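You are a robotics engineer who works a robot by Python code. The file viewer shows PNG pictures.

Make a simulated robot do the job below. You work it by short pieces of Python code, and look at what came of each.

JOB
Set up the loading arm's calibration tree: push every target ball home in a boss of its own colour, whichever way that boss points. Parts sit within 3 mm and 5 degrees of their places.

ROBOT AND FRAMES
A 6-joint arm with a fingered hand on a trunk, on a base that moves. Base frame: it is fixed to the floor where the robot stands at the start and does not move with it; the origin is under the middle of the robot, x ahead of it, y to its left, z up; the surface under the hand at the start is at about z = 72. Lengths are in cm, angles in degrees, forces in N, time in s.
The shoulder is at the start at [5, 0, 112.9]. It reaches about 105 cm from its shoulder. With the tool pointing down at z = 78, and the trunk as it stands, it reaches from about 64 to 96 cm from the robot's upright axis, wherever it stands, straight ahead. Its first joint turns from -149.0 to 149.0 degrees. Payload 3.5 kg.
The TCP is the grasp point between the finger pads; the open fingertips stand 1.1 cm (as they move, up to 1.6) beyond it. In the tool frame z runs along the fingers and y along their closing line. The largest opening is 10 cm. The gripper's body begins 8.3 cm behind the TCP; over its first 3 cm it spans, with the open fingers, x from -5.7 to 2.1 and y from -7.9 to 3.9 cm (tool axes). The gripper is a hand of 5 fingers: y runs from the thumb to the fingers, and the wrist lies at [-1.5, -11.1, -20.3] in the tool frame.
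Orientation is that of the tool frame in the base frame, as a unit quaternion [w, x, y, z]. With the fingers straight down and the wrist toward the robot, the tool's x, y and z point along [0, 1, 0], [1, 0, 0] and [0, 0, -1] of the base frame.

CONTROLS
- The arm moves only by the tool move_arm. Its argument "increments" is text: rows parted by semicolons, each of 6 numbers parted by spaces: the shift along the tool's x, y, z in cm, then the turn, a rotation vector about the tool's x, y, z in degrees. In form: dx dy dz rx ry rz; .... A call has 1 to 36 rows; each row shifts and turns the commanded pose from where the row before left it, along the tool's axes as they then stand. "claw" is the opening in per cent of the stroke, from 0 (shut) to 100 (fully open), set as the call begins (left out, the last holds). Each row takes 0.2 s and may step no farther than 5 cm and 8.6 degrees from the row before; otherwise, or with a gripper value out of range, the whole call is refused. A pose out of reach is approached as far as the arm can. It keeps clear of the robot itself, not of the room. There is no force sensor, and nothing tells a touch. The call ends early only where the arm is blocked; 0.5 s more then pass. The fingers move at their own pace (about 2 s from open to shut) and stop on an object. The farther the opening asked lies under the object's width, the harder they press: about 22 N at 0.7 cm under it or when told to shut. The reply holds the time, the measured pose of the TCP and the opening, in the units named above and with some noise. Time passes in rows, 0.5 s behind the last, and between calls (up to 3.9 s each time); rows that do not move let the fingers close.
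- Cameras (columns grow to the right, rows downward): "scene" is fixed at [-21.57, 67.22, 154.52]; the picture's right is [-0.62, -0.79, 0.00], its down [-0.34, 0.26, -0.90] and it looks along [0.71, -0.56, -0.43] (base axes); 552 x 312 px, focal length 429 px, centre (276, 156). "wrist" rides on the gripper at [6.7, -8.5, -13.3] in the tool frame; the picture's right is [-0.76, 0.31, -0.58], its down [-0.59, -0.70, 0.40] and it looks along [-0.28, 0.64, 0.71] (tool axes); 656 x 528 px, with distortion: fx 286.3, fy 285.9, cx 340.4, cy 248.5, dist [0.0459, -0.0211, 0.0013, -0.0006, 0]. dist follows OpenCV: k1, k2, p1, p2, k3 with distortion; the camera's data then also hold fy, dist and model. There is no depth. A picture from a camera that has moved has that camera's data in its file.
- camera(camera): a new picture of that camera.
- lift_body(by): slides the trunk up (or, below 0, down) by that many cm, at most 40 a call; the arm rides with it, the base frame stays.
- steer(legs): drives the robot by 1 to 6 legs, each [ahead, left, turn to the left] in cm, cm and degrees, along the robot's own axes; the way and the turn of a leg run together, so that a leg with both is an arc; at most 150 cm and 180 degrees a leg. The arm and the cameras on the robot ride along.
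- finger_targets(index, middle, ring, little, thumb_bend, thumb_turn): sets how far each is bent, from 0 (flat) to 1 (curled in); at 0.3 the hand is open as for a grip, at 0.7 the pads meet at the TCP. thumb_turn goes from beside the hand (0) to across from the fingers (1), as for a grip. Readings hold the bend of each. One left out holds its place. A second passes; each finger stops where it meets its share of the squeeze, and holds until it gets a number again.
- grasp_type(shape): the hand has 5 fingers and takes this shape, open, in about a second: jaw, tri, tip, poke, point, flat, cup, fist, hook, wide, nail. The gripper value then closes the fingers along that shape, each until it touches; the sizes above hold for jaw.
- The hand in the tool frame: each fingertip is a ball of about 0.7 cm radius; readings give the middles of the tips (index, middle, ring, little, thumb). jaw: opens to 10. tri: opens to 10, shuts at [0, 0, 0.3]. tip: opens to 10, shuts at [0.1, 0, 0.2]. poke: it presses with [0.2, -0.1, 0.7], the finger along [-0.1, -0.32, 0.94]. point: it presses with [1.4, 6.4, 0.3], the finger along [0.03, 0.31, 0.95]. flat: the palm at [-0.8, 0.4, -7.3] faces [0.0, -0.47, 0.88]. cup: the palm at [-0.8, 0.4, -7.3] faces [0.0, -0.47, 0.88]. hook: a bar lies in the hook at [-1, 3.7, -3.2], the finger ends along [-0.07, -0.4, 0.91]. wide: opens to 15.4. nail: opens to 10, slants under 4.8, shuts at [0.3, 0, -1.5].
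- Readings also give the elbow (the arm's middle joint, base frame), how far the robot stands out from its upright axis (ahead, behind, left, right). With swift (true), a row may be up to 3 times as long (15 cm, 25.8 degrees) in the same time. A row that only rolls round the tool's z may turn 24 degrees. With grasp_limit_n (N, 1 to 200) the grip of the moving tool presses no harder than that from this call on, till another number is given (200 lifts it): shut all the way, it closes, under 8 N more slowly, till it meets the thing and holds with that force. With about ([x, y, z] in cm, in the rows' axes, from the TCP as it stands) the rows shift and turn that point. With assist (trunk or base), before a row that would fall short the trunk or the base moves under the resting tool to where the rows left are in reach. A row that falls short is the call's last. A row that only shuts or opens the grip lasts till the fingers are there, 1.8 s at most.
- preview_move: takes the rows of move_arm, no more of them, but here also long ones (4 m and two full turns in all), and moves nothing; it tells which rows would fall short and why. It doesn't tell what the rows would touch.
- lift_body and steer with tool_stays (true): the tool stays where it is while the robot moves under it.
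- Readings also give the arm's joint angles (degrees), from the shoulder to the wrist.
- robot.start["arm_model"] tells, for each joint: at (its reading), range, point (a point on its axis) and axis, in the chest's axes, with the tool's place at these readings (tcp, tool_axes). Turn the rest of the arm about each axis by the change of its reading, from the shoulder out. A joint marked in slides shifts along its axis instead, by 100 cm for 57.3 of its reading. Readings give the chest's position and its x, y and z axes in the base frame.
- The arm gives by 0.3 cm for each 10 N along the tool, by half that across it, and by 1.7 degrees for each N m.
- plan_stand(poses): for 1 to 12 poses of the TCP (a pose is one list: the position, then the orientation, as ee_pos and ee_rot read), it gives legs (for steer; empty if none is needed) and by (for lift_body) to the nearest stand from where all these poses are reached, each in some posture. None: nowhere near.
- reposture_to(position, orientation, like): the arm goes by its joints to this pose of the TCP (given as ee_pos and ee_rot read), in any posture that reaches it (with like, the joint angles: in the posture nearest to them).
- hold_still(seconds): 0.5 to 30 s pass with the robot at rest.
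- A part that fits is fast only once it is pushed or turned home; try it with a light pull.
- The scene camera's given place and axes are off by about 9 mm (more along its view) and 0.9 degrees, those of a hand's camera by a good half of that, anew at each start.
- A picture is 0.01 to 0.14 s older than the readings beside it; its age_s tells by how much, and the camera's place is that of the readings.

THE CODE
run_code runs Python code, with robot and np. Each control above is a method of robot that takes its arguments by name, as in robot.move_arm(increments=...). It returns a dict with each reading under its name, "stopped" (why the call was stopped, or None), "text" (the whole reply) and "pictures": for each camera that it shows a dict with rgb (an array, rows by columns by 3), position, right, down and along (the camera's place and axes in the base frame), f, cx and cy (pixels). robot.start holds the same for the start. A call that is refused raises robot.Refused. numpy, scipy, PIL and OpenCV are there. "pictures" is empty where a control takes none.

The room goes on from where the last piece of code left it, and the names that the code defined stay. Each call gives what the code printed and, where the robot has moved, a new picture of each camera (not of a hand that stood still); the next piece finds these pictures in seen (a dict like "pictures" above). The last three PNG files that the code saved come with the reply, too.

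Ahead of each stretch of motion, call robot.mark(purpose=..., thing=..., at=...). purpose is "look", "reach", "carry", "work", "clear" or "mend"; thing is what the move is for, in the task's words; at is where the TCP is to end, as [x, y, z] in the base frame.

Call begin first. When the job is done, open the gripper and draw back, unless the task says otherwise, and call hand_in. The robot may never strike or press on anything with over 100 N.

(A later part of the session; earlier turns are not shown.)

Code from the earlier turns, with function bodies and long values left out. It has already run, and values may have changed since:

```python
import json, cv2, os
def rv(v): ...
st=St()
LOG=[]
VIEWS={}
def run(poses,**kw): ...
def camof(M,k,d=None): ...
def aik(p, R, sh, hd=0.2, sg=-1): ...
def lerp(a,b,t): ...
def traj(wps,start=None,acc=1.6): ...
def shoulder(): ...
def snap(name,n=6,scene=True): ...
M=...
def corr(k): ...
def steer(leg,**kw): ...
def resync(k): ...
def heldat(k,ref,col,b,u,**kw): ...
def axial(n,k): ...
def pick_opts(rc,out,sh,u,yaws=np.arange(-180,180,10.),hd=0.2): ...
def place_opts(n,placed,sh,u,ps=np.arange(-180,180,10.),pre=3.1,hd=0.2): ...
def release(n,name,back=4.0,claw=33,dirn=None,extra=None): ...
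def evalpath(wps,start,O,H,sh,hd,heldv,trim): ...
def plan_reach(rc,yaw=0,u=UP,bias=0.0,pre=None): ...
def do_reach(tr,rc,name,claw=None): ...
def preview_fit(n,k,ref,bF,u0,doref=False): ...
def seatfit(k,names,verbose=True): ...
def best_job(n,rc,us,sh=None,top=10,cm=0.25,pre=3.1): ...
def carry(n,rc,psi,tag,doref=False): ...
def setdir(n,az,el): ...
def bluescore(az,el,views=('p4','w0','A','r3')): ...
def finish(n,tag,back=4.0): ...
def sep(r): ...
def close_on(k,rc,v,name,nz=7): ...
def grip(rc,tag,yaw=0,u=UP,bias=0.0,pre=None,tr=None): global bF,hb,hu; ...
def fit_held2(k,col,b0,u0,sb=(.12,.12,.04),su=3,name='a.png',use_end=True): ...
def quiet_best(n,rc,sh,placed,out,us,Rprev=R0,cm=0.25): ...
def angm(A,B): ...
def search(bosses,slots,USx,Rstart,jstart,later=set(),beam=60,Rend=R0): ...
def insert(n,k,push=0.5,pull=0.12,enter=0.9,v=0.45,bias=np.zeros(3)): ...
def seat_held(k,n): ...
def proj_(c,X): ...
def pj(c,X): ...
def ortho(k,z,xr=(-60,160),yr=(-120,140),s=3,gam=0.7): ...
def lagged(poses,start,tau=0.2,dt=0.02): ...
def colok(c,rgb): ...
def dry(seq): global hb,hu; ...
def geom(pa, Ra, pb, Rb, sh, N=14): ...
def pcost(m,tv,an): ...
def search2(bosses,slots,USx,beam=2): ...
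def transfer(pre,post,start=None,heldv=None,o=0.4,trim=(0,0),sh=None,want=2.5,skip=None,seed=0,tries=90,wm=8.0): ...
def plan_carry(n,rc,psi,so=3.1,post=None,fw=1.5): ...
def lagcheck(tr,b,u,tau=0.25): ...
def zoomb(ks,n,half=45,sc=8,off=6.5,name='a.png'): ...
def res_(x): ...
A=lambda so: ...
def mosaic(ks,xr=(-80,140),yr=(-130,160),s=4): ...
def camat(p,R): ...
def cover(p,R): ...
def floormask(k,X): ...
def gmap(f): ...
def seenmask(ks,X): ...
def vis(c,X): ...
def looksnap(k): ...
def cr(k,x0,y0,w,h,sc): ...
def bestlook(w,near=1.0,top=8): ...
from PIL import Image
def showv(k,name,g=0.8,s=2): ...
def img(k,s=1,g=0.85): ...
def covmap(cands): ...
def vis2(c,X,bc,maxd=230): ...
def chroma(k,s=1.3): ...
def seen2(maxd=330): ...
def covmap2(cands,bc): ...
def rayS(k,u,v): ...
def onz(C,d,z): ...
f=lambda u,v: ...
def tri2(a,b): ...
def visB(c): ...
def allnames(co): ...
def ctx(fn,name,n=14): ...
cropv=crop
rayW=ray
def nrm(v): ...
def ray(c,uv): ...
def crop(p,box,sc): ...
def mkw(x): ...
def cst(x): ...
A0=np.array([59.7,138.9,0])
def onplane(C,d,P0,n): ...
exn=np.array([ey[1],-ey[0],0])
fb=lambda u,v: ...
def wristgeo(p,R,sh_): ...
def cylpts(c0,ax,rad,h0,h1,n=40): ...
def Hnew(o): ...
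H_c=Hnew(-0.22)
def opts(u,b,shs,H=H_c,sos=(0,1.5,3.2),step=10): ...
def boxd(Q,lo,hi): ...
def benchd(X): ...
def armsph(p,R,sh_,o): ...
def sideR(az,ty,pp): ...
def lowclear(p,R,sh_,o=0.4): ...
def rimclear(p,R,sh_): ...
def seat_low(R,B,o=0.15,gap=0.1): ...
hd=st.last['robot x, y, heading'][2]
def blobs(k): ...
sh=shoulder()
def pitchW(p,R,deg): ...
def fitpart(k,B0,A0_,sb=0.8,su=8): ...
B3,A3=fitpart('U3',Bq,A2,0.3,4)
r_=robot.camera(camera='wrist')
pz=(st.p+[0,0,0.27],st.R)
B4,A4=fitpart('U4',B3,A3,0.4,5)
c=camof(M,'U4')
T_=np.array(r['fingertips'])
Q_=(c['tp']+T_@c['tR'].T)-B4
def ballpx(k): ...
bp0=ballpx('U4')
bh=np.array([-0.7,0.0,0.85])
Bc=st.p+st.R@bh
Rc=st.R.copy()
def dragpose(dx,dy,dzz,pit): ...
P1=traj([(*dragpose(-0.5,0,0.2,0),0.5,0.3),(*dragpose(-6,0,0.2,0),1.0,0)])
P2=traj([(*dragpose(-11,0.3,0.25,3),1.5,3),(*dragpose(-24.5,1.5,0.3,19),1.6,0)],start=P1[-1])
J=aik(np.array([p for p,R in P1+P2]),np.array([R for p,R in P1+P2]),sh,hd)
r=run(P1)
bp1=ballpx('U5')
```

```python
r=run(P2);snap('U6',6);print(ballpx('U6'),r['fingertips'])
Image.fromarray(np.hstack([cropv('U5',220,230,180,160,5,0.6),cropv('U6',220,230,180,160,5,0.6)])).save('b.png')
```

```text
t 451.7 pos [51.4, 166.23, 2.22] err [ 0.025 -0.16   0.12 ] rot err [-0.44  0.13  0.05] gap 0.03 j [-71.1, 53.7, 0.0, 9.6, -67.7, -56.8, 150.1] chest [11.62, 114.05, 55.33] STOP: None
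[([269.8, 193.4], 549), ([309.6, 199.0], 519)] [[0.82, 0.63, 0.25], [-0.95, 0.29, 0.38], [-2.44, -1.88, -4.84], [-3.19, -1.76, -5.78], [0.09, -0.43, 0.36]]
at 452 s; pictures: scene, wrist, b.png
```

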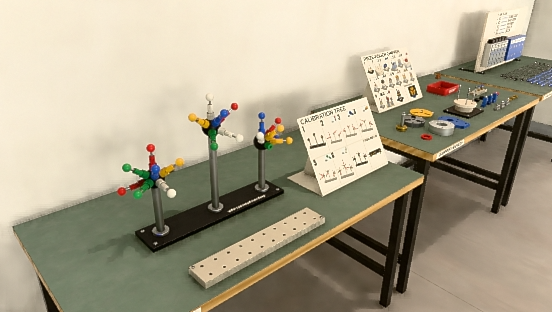

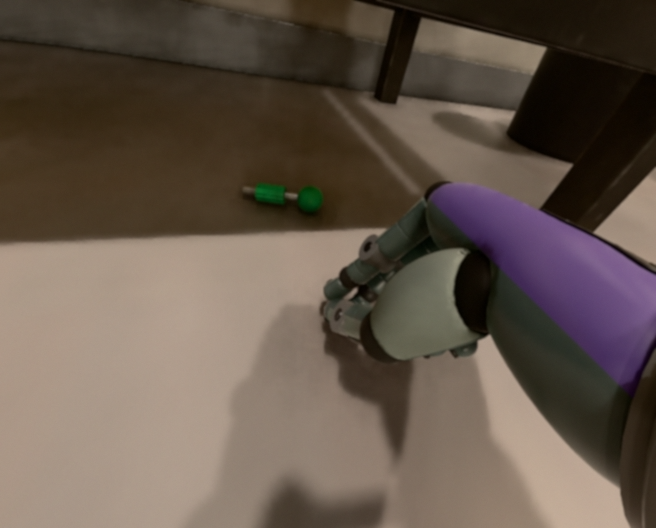

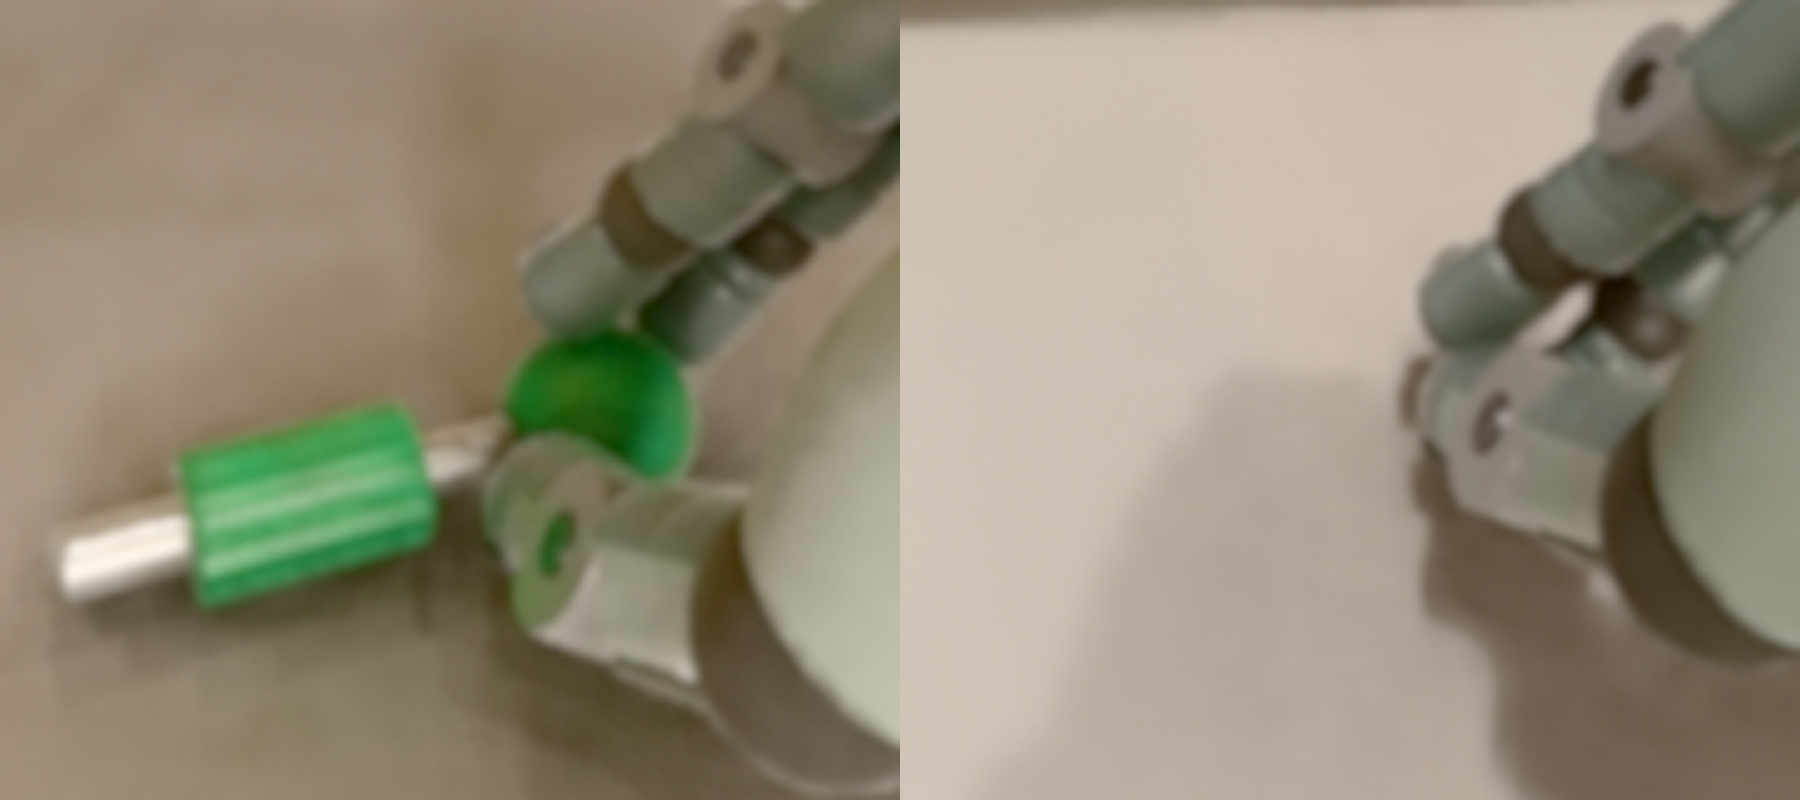

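```python
snap('U7',6);print(ballpx('U7'))
Bn=onz(*rayW('U7',309.6,199.0),1.24);Cn=onz(*rayW('U7',269.8,193.4),0.95);print(Bn.round(2),Cn.round(2),np.linalg.norm(Cn-Bn),'depth',(Bn-A0)@exn)
B7,A7=fitpart('U7',Bn,nrm(Cn-Bn),0.8,8)
```

```text
[([269.8, 193.5], 550), ([309.6, 199.0], 522)]
[ 64.62 166.02   1.24] [ 65.78 169.6    0.95] 3.773008763562339 depth 6.718603701094356
held2 ball [ 4.131 11.387  5.867] u [ 0.812 -0.145  0.565] tilt 5.2 sd [0.044 0.419 0.384 2.442 3.913] off [0. 0.] e [-0.003] n 69 0
ball [ 64.82 165.99   1.17] axis [ 0.381  0.917 -0.118] az 67.4
at 452 s; pictures: a.png
```

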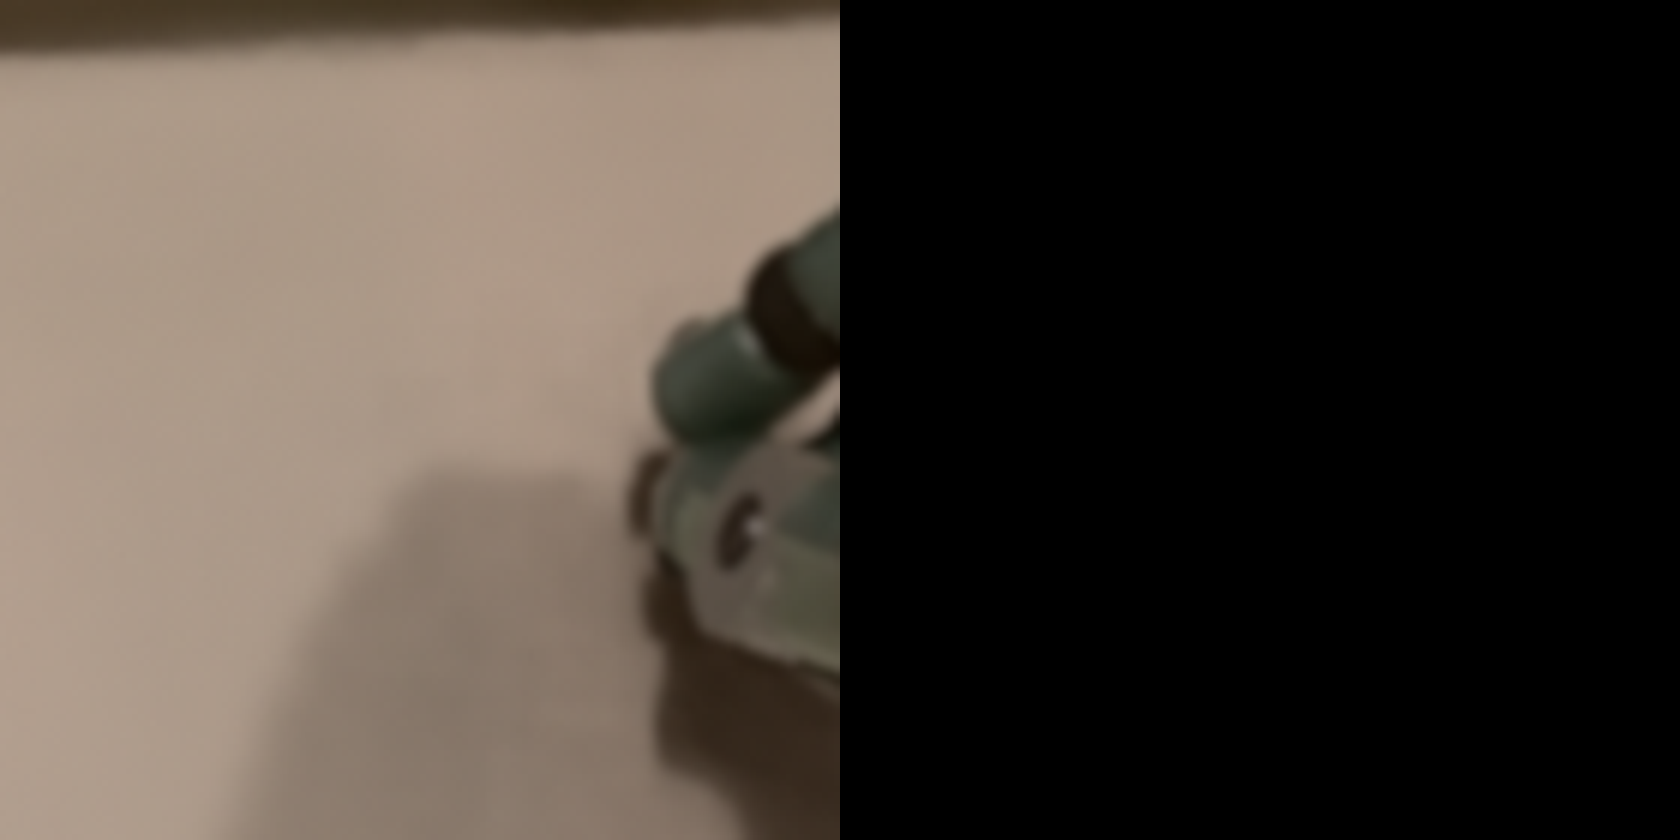

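```python
H_b=Hnew(0.0)
def udeg(beta,gam): 
    return nrm([np.sin(np.radians(beta))*np.cos(np.radians(gam)),np.sin(np.radians(gam)),np.cos(np.radians(beta))*np.cos(np.radians(gam))])
for shs in (np.array([4.3,2.7,112.8]),np.array([8,30,112.8])):
  print('shoulder',shs)
  for beta,gam in ((45,0),(50,0),(48,15),(48,-15),(60,0)):
    o_=opts(udeg(beta,gam),np.array([0,0,0.3]),shs,H=H_b,sos=(0,1.5,3.2,6))
    g_=o_[(o_[:,1]>0.6)&(o_[:,2]>5)];print(beta,gam,[(int(a_[0]),round(float(a_[1]),1),int(a_[2])) for a_ in g_])
  o_=opts(np.array([1.,0,0]),np.array([-1.75,0,0.3]),shs,H=H_c,sos=(0,1.5,3.2,6));g_=o_[(o_[:,1]>0.3)];print('neck',[(int(a_[0]),round(float(a_[1]),1),int(a_[2])) for a_ in g_])
```

```text
shoulder [  4.3   2.7 112.8]
45 0 [(-180, 1.7, 6), (-50, 0.7, 11), (-40, 3.2, 16), (-30, 3.2, 15), (-20, 3.2, 15), (-10, 3.2, 17), (0, 3.2, 20), (10, 3.2, 25), (20, 3.2, 26), (30, 3.2, 25), (40, 3.2, 25), (50, 3.2, 26), (60, 3.2, 29), (70, 3.2, 32), (80, 3.2, 36), (90, 3.2, 40), (100, 3.2, 38), (110, 3.2, 34), (120, 3.2, 29), (130, 3.2, 24), (140, 3.2, 20), (150, 3.2, 15), (160, 3.2, 12), (170, 3.2, 8)]
50 0 [(-50, 2.2, 20), (-40, 3.2, 21), (-30, 3.2, 22), (-20, 3.2, 23), (-10, 3.2, 26), (0, 2.9, 30), (10, 3.2, 29), (20, 3.2, 28), (30, 3.2, 28), (40, 3.2, 29), (50, 3.2, 31), (60, 3.2, 34), (70, 3.2, 37), (80, 3.2, 41), (90, 3.2, 36), (100, 3.2, 31), (110, 3.2, 26), (120, 3.2, 21), (130, 3.2, 17), (140, 3.2, 12), (150, 3.2, 8)]
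48 15 [(-180, 2.0, 9), (-170, 0.8, 9), (-60, 2.7, 7), (-50, 2.7, 15), (-40, 2.7, 23), (-30, 2.7, 28), (-20, 2.7, 29), (-10, 2.7, 26), (0, 2.7, 23), (10, 2.7, 18), (20, 2.7, 15), (30, 2.7, 15), (40, 2.7, 17), (50, 2.7, 21), (60, 2.7, 26), (70, 2.7, 32), (80, 2.7, 37), (90, 2.7, 40), (100, 2.7, 36), (110, 2.7, 32), (120, 2.7, 27), (130, 2.7, 23), (140, 2.7, 19), (150, 2.7, 16), (160, 2.7, 13), (170, 2.7, 11)]
48 -15 [(-40, 1.8, 11), (-30, 3.3, 11), (-20, 3.3, 12), (-10, 3.2, 14), (0, 1.2, 18), (10, 1.2, 23), (20, 3.1, 29), (30, 3.3, 34), (40, 3.3, 34), (50, 3.3, 35), (60, 3.3, 38), (70, 3.3, 41), (80, 3.3, 37), (90, 3.3, 33), (100, 3.2, 28), (110, 3.0, 23), (120, 3.0, 17), (130, 3.1, 12), (140, 3.3, 7)]
60 0 [(-60, 2.6, 24), (-50, 3.1, 26), (-40, 3.1, 29), (-30, 3.1, 32), (-20, 2.0, 35), (0, 0.8, 35), (10, 2.9, 34), (20, 3.1, 34), (30, 3.1, 36), (40, 3.1, 38), (50, 3.1, 40), (60, 3.1, 36), (70, 3.1, 32), (80, 3.1, 27), (90, 3.1, 22), (100, 3.1, 16), (110, 3.1, 11), (120, 3.1, 6)]
neck [(-90, 1.3, -6), (-80, 0.5, -1)]
shoulder [  8.   30.  112.8]
45 0 [(10, 3.2, 7), (30, 3.2, 7), (40, 3.2, 14), (50, 3.2, 22), (60, 3.2, 27), (70, 3.2, 21), (80, 3.2, 15), (90, 3.2, 9)]
50 0 [(-20, 3.2, 5), (-10, 3.2, 11), (0, 2.9, 13), (10, 3.2, 9), (20, 3.2, 10), (30, 3.2, 16), (40, 3.2, 23), (50, 3.2, 27), (60, 3.2, 21), (70, 3.2, 15), (80, 3.2, 8)]
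48 15 [(30, 2.7, 11), (40, 2.7, 20), (50, 2.7, 26), (60, 2.7, 21), (70, 2.7, 15), (80, 2.7, 9)]
48 -15 [(0, 1.2, 13), (10, 1.2, 23), (20, 3.1, 21), (30, 3.3, 23), (40, 3.3, 28), (50, 3.3, 27), (60, 3.3, 21), (70, 3.3, 15), (80, 3.3, 8)]
60 0 [(-60, 2.6, 12), (-50, 3.1, 15), (-40, 3.1, 18), (-30, 3.1, 24), (-20, 2.0, 25), (0, 0.8, 19), (10, 2.9, 21), (20, 3.1, 26), (30, 3.1, 26), (40, 3.1, 20), (50, 3.1, 14), (60, 3.1, 6)]
neck [(-90, 1.3, -8), (-80, 0.5, -2)]
at 452 s; pictures: none, as the robot has not moved
```

```python
Bf=np.array([64.7,166.0,1.24]);azp=70.
def leanR(az,ty,pp):
    up=np.array([np.cos(np.radians(pp))*np.cos(np.radians(ty)),np.sin(np.radians(ty)),-np.sin(np.radians(pp))*np.cos(np.radians(ty))])
    fw=np.array([np.sin(np.radians(pp)),0,np.cos(np.radians(pp))]);lf=np.cross(up,fw)
    return rv([0,0,az])@np.array([fw,lf,up])
sh=shoulder()
for daz in (-12,0,10):
  for pp in (48,52,56):
    for ty in (4,7,10):
        R=leanR(azp+daz,ty,pp);p=Bf-R@np.array([0,0,0.3]);lc=lowclear(p,R,sh,0.35);J=aik(p[None],R[None],sh,hd)[0]
        T_=p+np.array([[0.87,1.65,0.42],[-0.9,1.65,0.38],[0,-1.9,0.28]])@R.T
        print(daz,pp,ty,'tip z',T_[:,2].round(2),lc['floor'],lc['bench'],J.round(0),'rim %.1f'%rimclear(p,R,sh))
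```

```text
-12 48 4 tip z [1.85 0.7  1.12] (0.96, 'hand', 54) (1.91, 'cam') [-57.  53.   0.  12. -80. -40. 162.] rim 2.2
-12 48 7 tip z [1.93 0.78 1.02] (0.95, 'hand', 54) (2.56, 'cam') [-58.  53.   0.  12. -83. -42. 163.] rim 1.9
-12 48 10 tip z [2.01 0.87 0.92] (0.93, 'hand', 54) (3.25, 'cam') [-58.  52.   0.  12. -85. -44. 164.] rim 1.5
-12 52 4 tip z [1.8  0.74 1.12] (1.36, 'hand', 54) (1.29, 'cam') [-57.  55.   0.  12. -74. -41. 154.] rim 2.9
-12 52 7 tip z [1.88 0.83 1.02] (1.35, 'hand', 54) (1.93, 'cam') [-58.  54.   0.  12. -77. -43. 156.] rim 2.6
-12 52 10 tip z [1.96 0.92 0.93] (1.33, 'hand', 54) (2.61, 'cam') [-59.  54.   0.  12. -80. -46. 157.] rim 2.3
-12 56 4 tip z [1.74 0.79 1.12] (1.69, 'hand', 17) (0.66, 'cam') [-57.  56.   0.  12. -68. -43. 147.] rim 3.7
-12 56 7 tip z [1.83 0.88 1.02] (1.66, 'hand', 30) (1.29, 'cam') [-58.  55.   0.  12. -72. -45. 149.] rim 3.3
-12 56 10 tip z [1.91 0.97 0.93] (1.45, 'hand', 30) (1.97, 'cam') [-59.  55.   0.  12. -75. -47. 151.] rim 3.0
0 48 4 tip z [1.85 0.7  1.12] (0.96, 'hand', 54) (2.17, 'cam') [-53.  52.   0.  11. -89. -27. 162.] rim 1.7
0 48 7 tip z [1.93 0.78 1.02] (0.95, 'hand', 54) (2.9, 'cam') [-54.  52.   0.  11. -93. -30. 164.] rim 1.3
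0 48 10 tip z [2.01 0.87 0.92] (0.93, 'hand', 54) (3.65, 'cam') [-55.  51.   0.  11. -97. -32. 167.] rim 0.9
0 52 4 tip z [1.8  0.74 1.12] (1.36, 'hand', 54) (1.75, 'cam') [-54.  54.   0.  11. -80. -29. 151.] rim 2.4
0 52 7 tip z [1.88 0.83 1.02] (1.35, 'hand', 54) (2.47, 'cam') [-54.  53.   0.  11. -85. -31. 155.] rim 2.0
0 52 10 tip z [1.96 0.92 0.93] (1.33, 'hand', 54) (3.21, 'cam') [-55.  52.   0.  11. -89. -33. 157.] rim 1.6
0 56 4 tip z [1.74 0.79 1.12] (1.69, 'hand', 17) (1.32, 'cam') [-54.  55.   0.  11. -73. -31. 142.] rim 3.1
0 56 7 tip z [1.83 0.88 1.02] (1.66, 'hand', 30) (2.03, 'cam') [-55.  54.   0.  11. -78. -33. 146.] rim 2.7
0 56 10 tip z [1.91 0.97 0.93] (1.45, 'hand', 30) (2.77, 'cam') [-56.  54.   0.  11. -82. -35. 149.] rim 2.3
10 48 4 tip z [1.85 0.7  1.12] (0.96, 'hand', 54) (2.02, 'cam') [ -50.   52.    0.   10. -101.  -17.  165.] rim 1.5
10 48 7 tip z [1.93 0.78 1.02] (0.95, 'hand', 54) (2.79, 'cam') [ -50.   51.    0.   10. -107.  -19.  170.] rim 1.0
10 48 10 tip z [2.01 0.87 0.92] (0.93, 'hand', 54) (3.58, 'cam') [ -51.   51.    0.   10. -112.  -22.  174.] rim 0.6
10 52 4 tip z [1.8  0.74 1.12] (1.36, 'hand', 54) (1.78, 'cam') [-50.  53.   0.  10. -87. -18. 149.] rim 2.2
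10 52 7 tip z [1.88 0.83 1.02] (1.35, 'hand', 54) (2.49, 'cuff') [-51.  52.   0.  10. -94. -20. 156.] rim 1.7
10 52 10 tip z [1.96 0.92 0.93] (1.33, 'hand', 54) (3.14, 'cuff') [ -52.   52.    0.   10. -100.  -23.  161.] rim 1.3
10 56 4 tip z [1.74 0.79 1.12] (1.69, 'hand', 17) (1.21, 'cuff') [-51.  54.   0.  10. -76. -21. 137.] rim 2.8
10 56 7 tip z [1.83 0.88 1.02] (1.66, 'hand', 30) (1.88, 'cuff') [-52.  54.   0.  10. -83. -23. 143.] rim 2.4
10 56 10 tip z [1.91 0.97 0.93] (1.45, 'hand', 30) (2.56, 'cuff') [-53.  53.   0.  10. -90. -25. 149.] rim 2.0
at 452 s; pictures: none, as the robot has not moved
```

```python
Rg_=leanR(azp-2,7,56);zh=np.array([np.cos(np.radians(azp-2)),np.sin(np.radians(azp-2)),0])
pgr=Bf-Rg_@np.array([0,0,0.3]);ppre=pgr-zh*2.6+[0,0,0.9]
P=traj([(np.array([56.5,163,3.0]),lerp((st.p,st.R),(ppre,Rg_),0.6)[1],1.9,4),(ppre,Rg_,1.5,0)])
J=aik(np.array([p for p,R in P]),np.array([R for p,R in P]),sh,hd)
mn=9
for (p,R),j_ in zip(P,J):
    X_,rad_,_=armsph(p,R,sh,0.7);dB=(np.linalg.norm(X_-Bf,axis=1)-rad_).min()-1.24;lc=lowclear(p,R,sh,0.7);mn=min(mn,dB,lc['bench'][0],lc['tips'].min()+0.7)
    print(p.round(1),lc,'to ball %.1f rim %.1f'%(dB,rimclear(p,R,sh)),j_.round(0))
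assert mn>0.9
robot.mark(purpose='reach',thing='green target ball (on the floor)',at=[float(v) for v in pgr])
r=run(P,claw=36);snap('U8',8);print(ballpx('U8'),r['fingertips'])
B8,A8=fitpart('U8',Bf,nrm([np.cos(np.radians(azp)),np.sin(np.radians(azp)),-0.078]),0.8,8)
```

```text
[ 52.3 165.8   2.3] {'tips': array([2.07, 1.19, 0.74]), 'floor': (2.29, 'hand', 30), 'bench': (7.51, 'hand')} to ball 8.0 rim 1.7 [-70.  54.   0.   9. -68. -54. 150.]
[ 53.8 164.8   2.5] {'tips': array([2.32, 1.41, 1.01]), 'floor': (2.56, 'hand', 30), 'bench': (6.34, 'hand')} to ball 6.7 rim 1.6 [-67.  53.   0.   9. -70. -51. 150.]
[ 55.3 164.1   2.7] {'tips': array([2.49, 1.56, 1.21]), 'floor': (2.76, 'hand', 30), 'bench': (5.29, 'hand')} to ball 5.4 rim 1.5 [-65.  53.   0.   9. -72. -48. 150.]
[ 56.9 163.6   2.8] {'tips': array([2.56, 1.62, 1.31]), 'floor': (2.86, 'hand', 30), 'bench': (4.38, 'hand')} to ball 4.2 rim 1.6 [-63.  53.   0.   8. -74. -45. 149.]
[ 58.4 163.3   2.8] {'tips': array([2.56, 1.6 , 1.33]), 'floor': (2.88, 'hand', 30), 'bench': (3.84, 'hand')} to ball 3.1 rim 1.7 [-61.  53.   0.   9. -75. -42. 149.]
[ 59.8 163.2   2.7] {'tips': array([2.49, 1.52, 1.27]), 'floor': (2.82, 'hand', 30), 'bench': (3.37, 'hand')} to ball 2.2 rim 1.8 [-59.  53.   0.   9. -76. -40. 149.]
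[ 61.2 163.3   2.6] {'tips': array([2.38, 1.39, 1.17]), 'floor': (2.72, 'hand', 30), 'bench': (2.95, 'hand')} to ball 1.5 rim 2.1 [-57.  53.   0.   9. -77. -38. 148.]
[ 62.6 163.4   2.5] {'tips': array([2.25, 1.26, 1.06]), 'floor': (2.6, 'hand', 30), 'bench': (2.55, 'hand')} to ball 1.2 rim 2.2 [-56.  53.   0.   9. -77. -36. 148.]
[ 63.6 163.4   2.4] {'tips': array([2.17, 1.17, 0.98]), 'floor': (2.52, 'hand', 30), 'bench': (2.3, 'hand')} to ball 1.4 rim 2.4 [-55.  54.   0.  10. -78. -35. 147.]
t 454.1 pos [63.78, 163.18, 2.62] err [ 0.145 -0.265  0.233] rot err [-0.5   0.26 -0.27] gap 3.75 j [-54.7, 53.6, 0.0, 9.5, -78.9, -34.7, 148.0] chest [11.64, 114.05, 55.33] STOP: None
[([241.0, 296.4], 1129), ([295.8, 307.5], 1217)] [[0.88, 2.55, 0.41], [-0.89, 2.48, 0.38], [-2.27, -1.75, -4.07], [-3.34, -1.62, -4.87], [-0.01, -2.6, 0.22]]
held2 ball [ 1.605 -0.184  2.93 ] u [ 0.768 -0.059  0.638] tilt 1.5 sd [0.053 0.074 0.162 1.621 0.906] off [0. 0.] e [0.02] n 143 0
ball [ 64.91 165.93   1.09] axis [ 0.331  0.938 -0.102] az 70.6
at 454 s; pictures: scene, wrist, a.png
```

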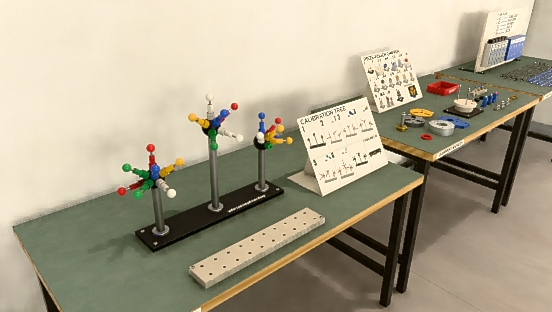

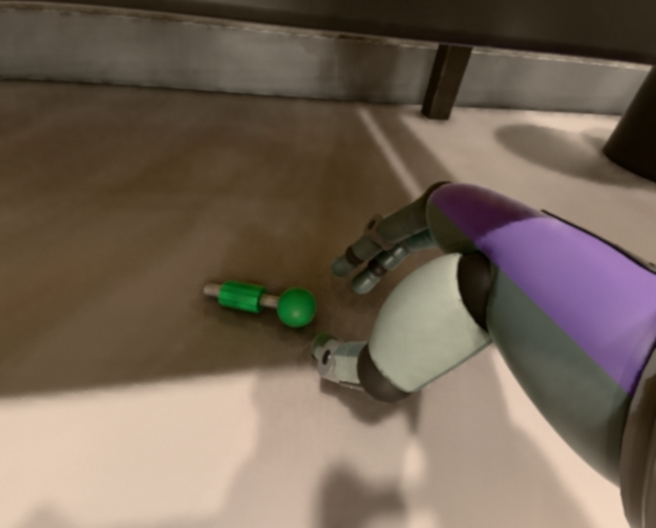

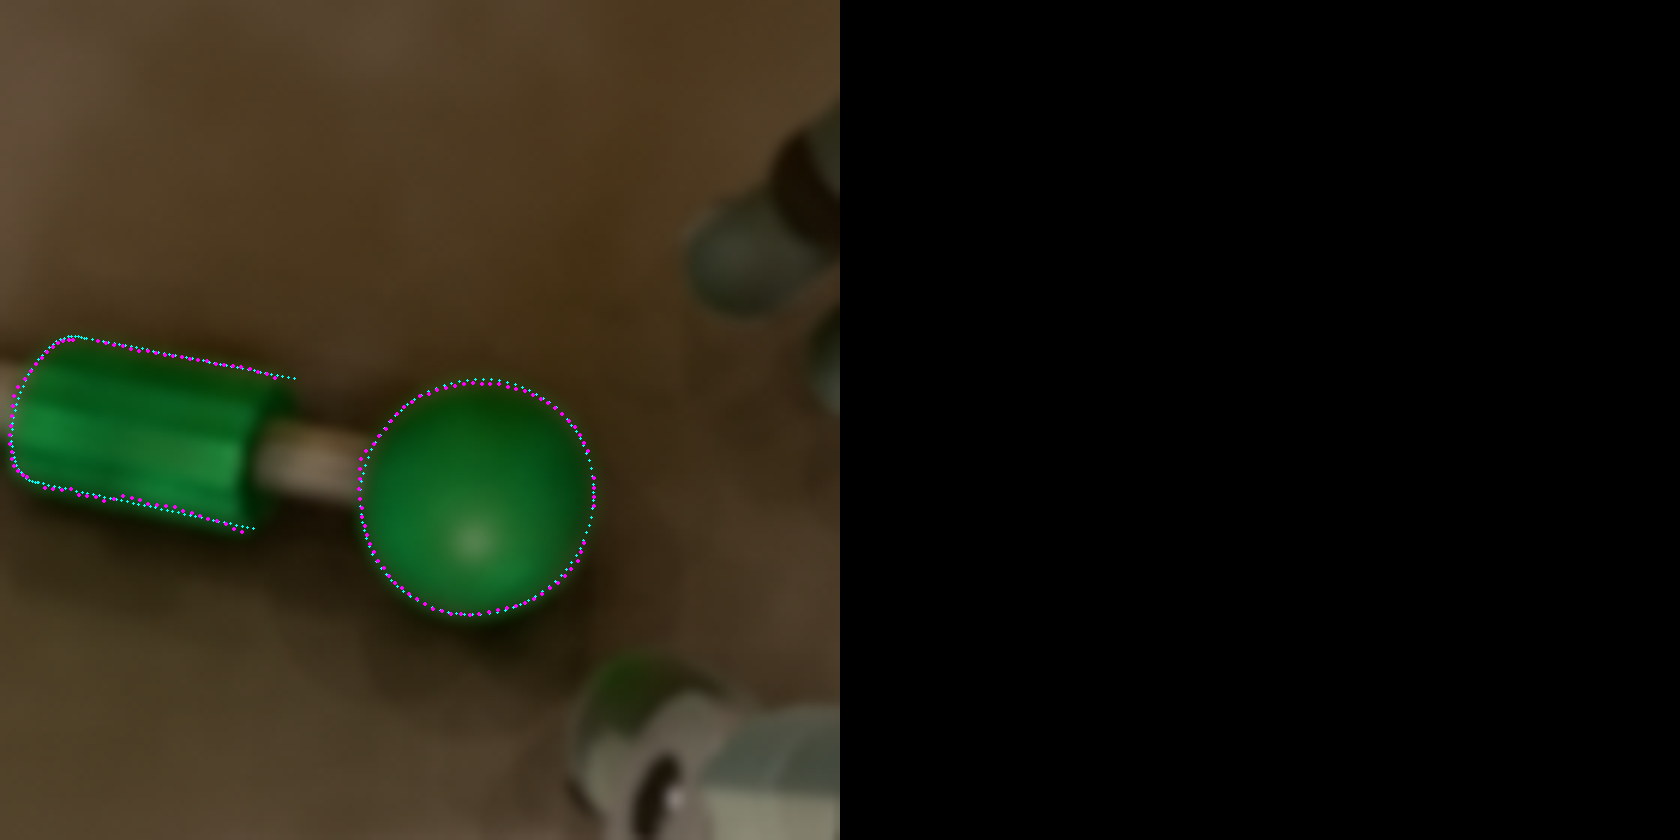

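```python
cf=corr('U8');c=camof(M,'U8');Rn=c['tR']
pgr=B8-Rn@np.array([0.0,0.0,0.3])
P=traj([(*cf((pgr-zh*0.5+[0,0,0.45],Rn)),0.7,0.4),(*cf((pgr,Rn)),0.35,0)]);print(len(P))
r=run(P);snap('U9',8);print(r['fingertips'])
B9,A9=fitpart('U9',B8,A8,0.25,3)
```

```text
6
t 455.6 pos [64.67, 165.88, 1.55] err [-0.005 -0.173  0.447] rot err [-0.4   0.15 -0.35] gap 3.78 j [-55.5, 54.2, 0.0, 11.1, -77.7, -35.4, 147.1] chest [11.62, 114.03, 55.34] STOP: None
[[0.88, 2.55, 0.41], [-0.89, 2.48, 0.38], [-2.27, -1.75, -4.07], [-3.34, -1.62, -4.87], [0.03, -2.52, 0.2]]
held2 ball [-0.052  0.043  0.44 ] u [ 0.761 -0.038  0.648] tilt 1.3 sd [0.067 0.073 0.134 1.67  1.018] off [0. 0.] e [0.021] n 97 0
ball [ 64.83 166.03   1.17] axis [ 0.349  0.93  -0.113] az 69.4
at 456 s; pictures: scene, wrist, a.png
```

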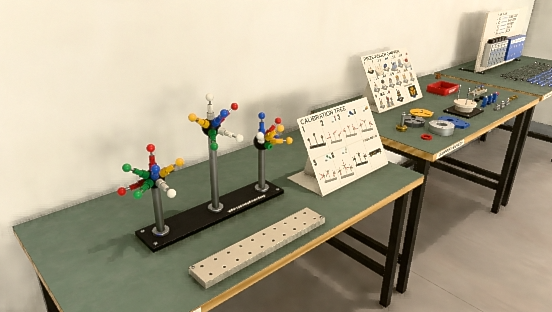

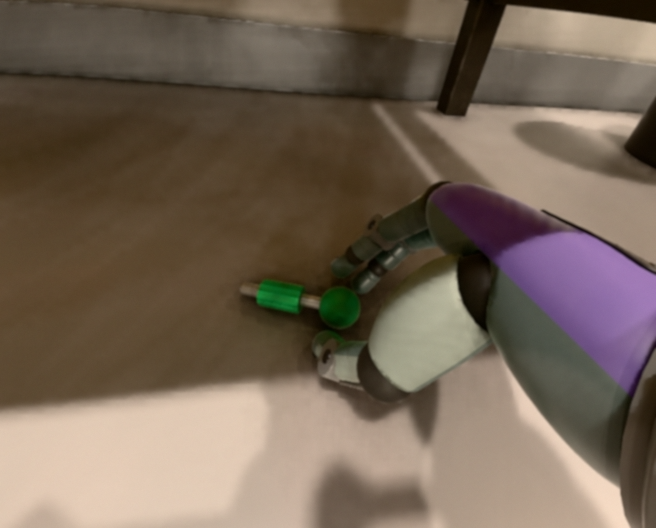

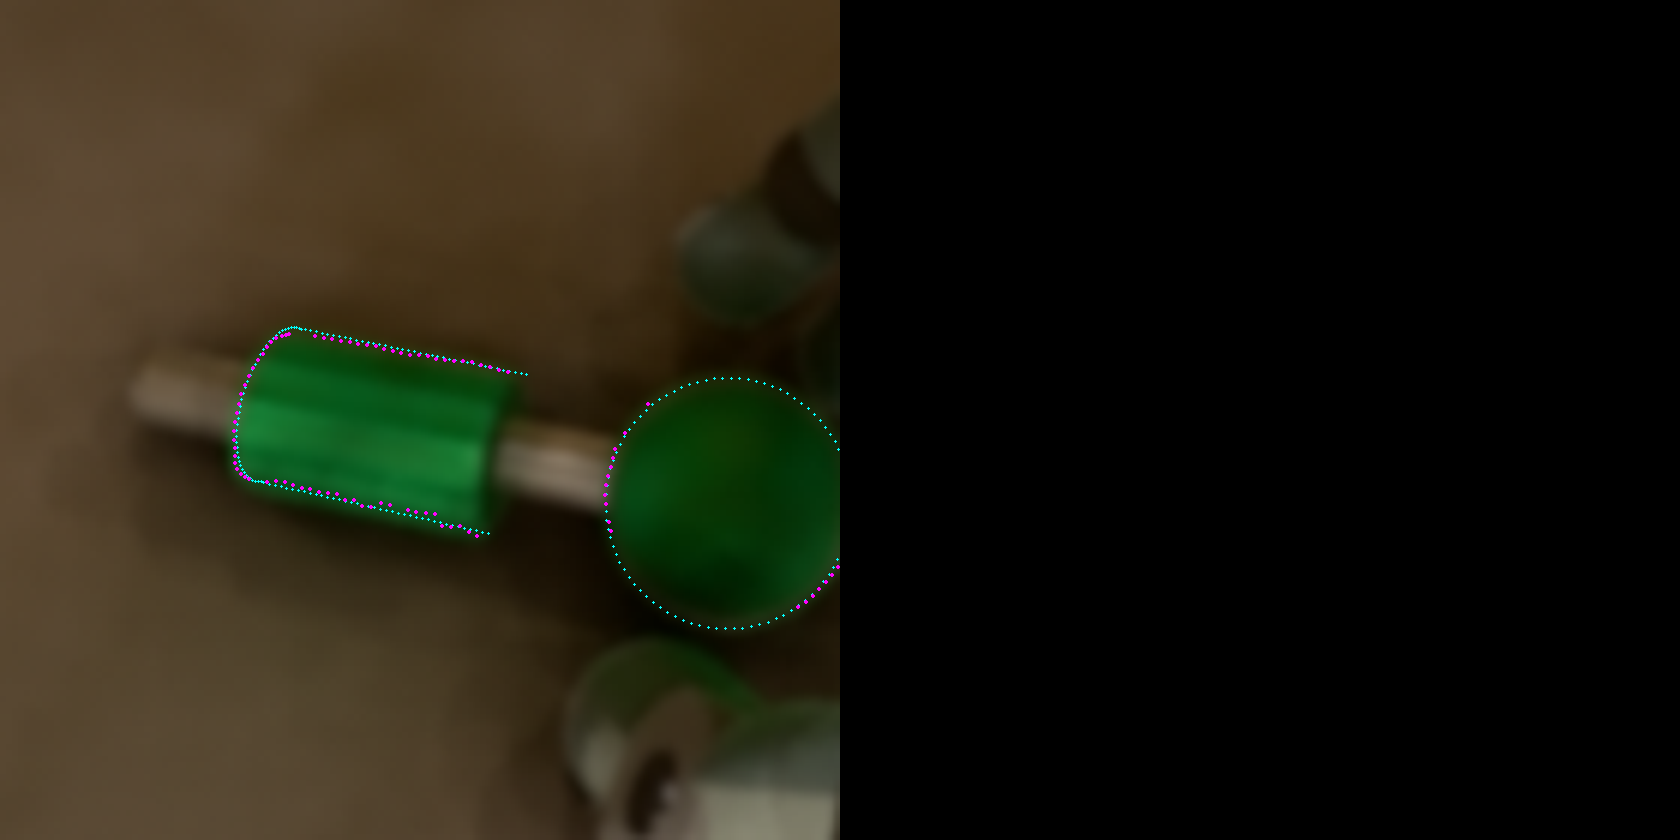

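```python
Bc=st.p+st.R@np.array([-0.05,0.04,0.44])
Q=rv(zh*3.5);print('up in tool before/after',(st.R.T@[0,0,1]).round(3),((Q@st.R).T@[0,0,1]).round(3))
if ((Q@st.R).T@[0,0,1])[1]>(st.R.T@[0,0,1])[1]: Q=Q.T
Rn=Q@st.R;pn=Bc+Q@(st.p-Bc)+[0,0,-0.17]+zh*0.04
print(lowclear(pn+[0,0,0.45],Rn,sh,0.1))
r=run([lerp((st.p,st.R),(pn,Rn),0.6),(pn,Rn),(pn,Rn)],claw=30);snap('U10',8);print(r['fingertips'])
B10,A10=fitpart('U10',B9,A9,0.25,3)
```

```text
up in tool before/after [ 0.555  0.122 -0.823] [ 0.558  0.061 -0.827]
{'tips': array([ 0.98, -0.02,  0.18]), 'floor': (1.55, 'hand', 18), 'bench': (1.02, 'cam')}
t 456.7 pos [64.78, 165.77, 1.45] err [ 0.068 -0.311  0.512] rot err [-0.67 -0.   -0.24] gap 3.09 j [-54.5, 54.8, 0.0, 11.0, -72.7, -33.3, 143.5] chest [11.62, 114.03, 55.33] STOP: None
[[0.8, 2.07, 0.31], [-0.79, 2.25, 0.3], [-2.21, -2.02, -4.84], [-3.28, -1.66, -5.69], [-0.07, -1.78, 0.14]]
held2 ball [0.115 0.27  0.209] u [ 0.745 -0.065  0.664] tilt 2.2 sd [0.067 0.076 0.137 1.625 1.018] off [0. 0.] e [0.002] n 96 0
ball [ 65.12 165.86   1.36] axis [ 0.322  0.937 -0.138] az 71.0
at 457 s; pictures: scene, wrist, a.png
```

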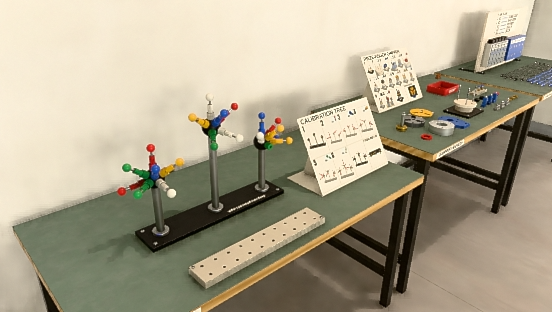

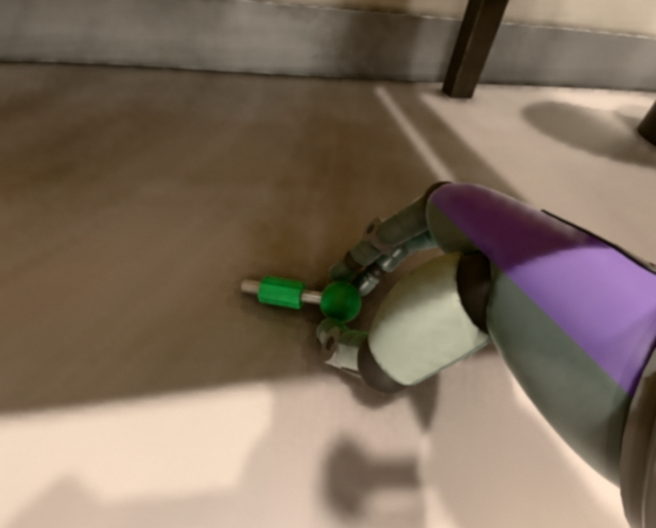

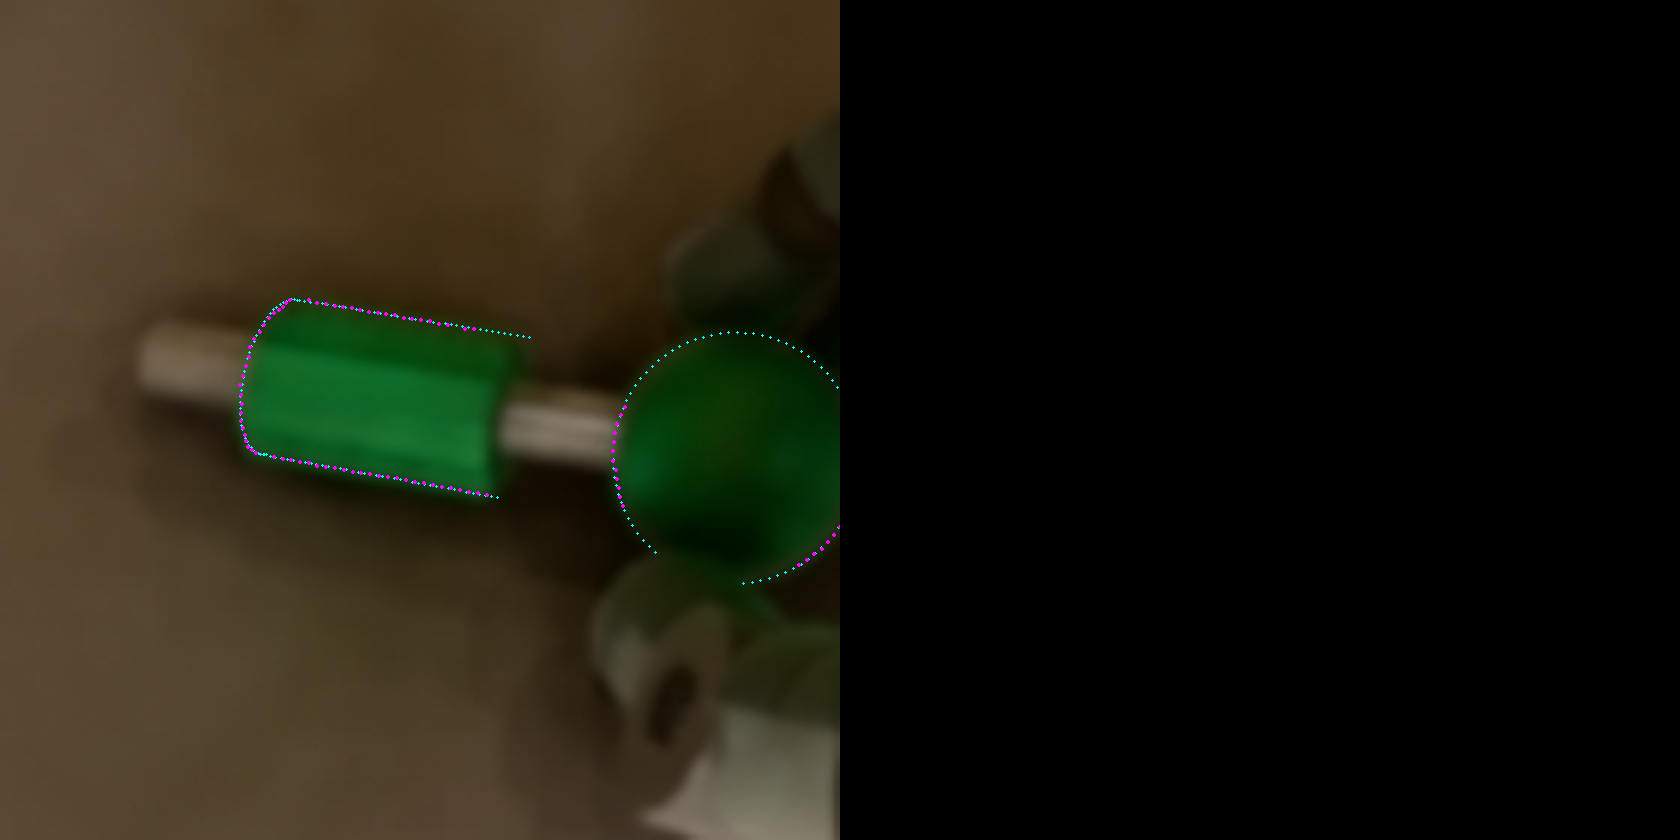

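```python
p0=st.p.copy();Rq=st.R.copy()
robot.mark(purpose='carry',thing='green target ball',at=[82.,-17.,92.])
seq=[(p0,Rq)]*4+[(p0+[0,0,0.08],Rq),(p0+[0,0,0.16],Rq),(p0+[0,0,0.24],Rq),(p0+[0,0,0.32],Rq),(p0+[-0.2,0,0.6],Rq),(p0+[-0.7,0,1.1],Rq)]
r=run(seq,claw=0,grasp_limit_n=4.5);snap('V1',8);print(r['fingertips'],r['bend'],ballpx('V1'))
hb,hu=fit_held2('V1','g',np.array([0.05,0.2,0.3]),nrm([0.76,-0.05,0.65]),sb=(0.2,0.25,0.2),su=4)
Image.fromarray(np.hstack([cropv('U10',220,230,180,160,5,0.5),cropv('V1',220,230,180,160,5,0.5)])).save('b.png')
```

```text
t 459.8 pos [64.01, 165.91, 2.36] err [-0.002 -0.171  0.322] rot err [-0.2   0.17 -0.26] gap 1.74 j [-55.1, 55.3, 0.0, 10.5, -71.6, -33.7, 142.8] chest [11.63, 114.05, 55.32] STOP: None
[[0.94, 1.7, 0.43], [-0.92, 1.48, 0.65], [-2.39, -1.75, -4.85], [-3.25, -1.74, -5.53], [-0.06, -1.93, 0.28]] [0.63, 0.63, 0.98, 1.0, 0.62, 1.0] [([337.7, 307.0], 1234), ([279.9, 300.4], 1141)]
held2 ball [ 0.006 -0.136  0.428] u [ 0.703 -0.025  0.711] tilt 5.0 sd [0.065 0.069 0.122 1.712 1.008] off [0. 0.] e [-0.025] n 69 0
at 460 s; pictures: scene, wrist, a.png, b.png
```

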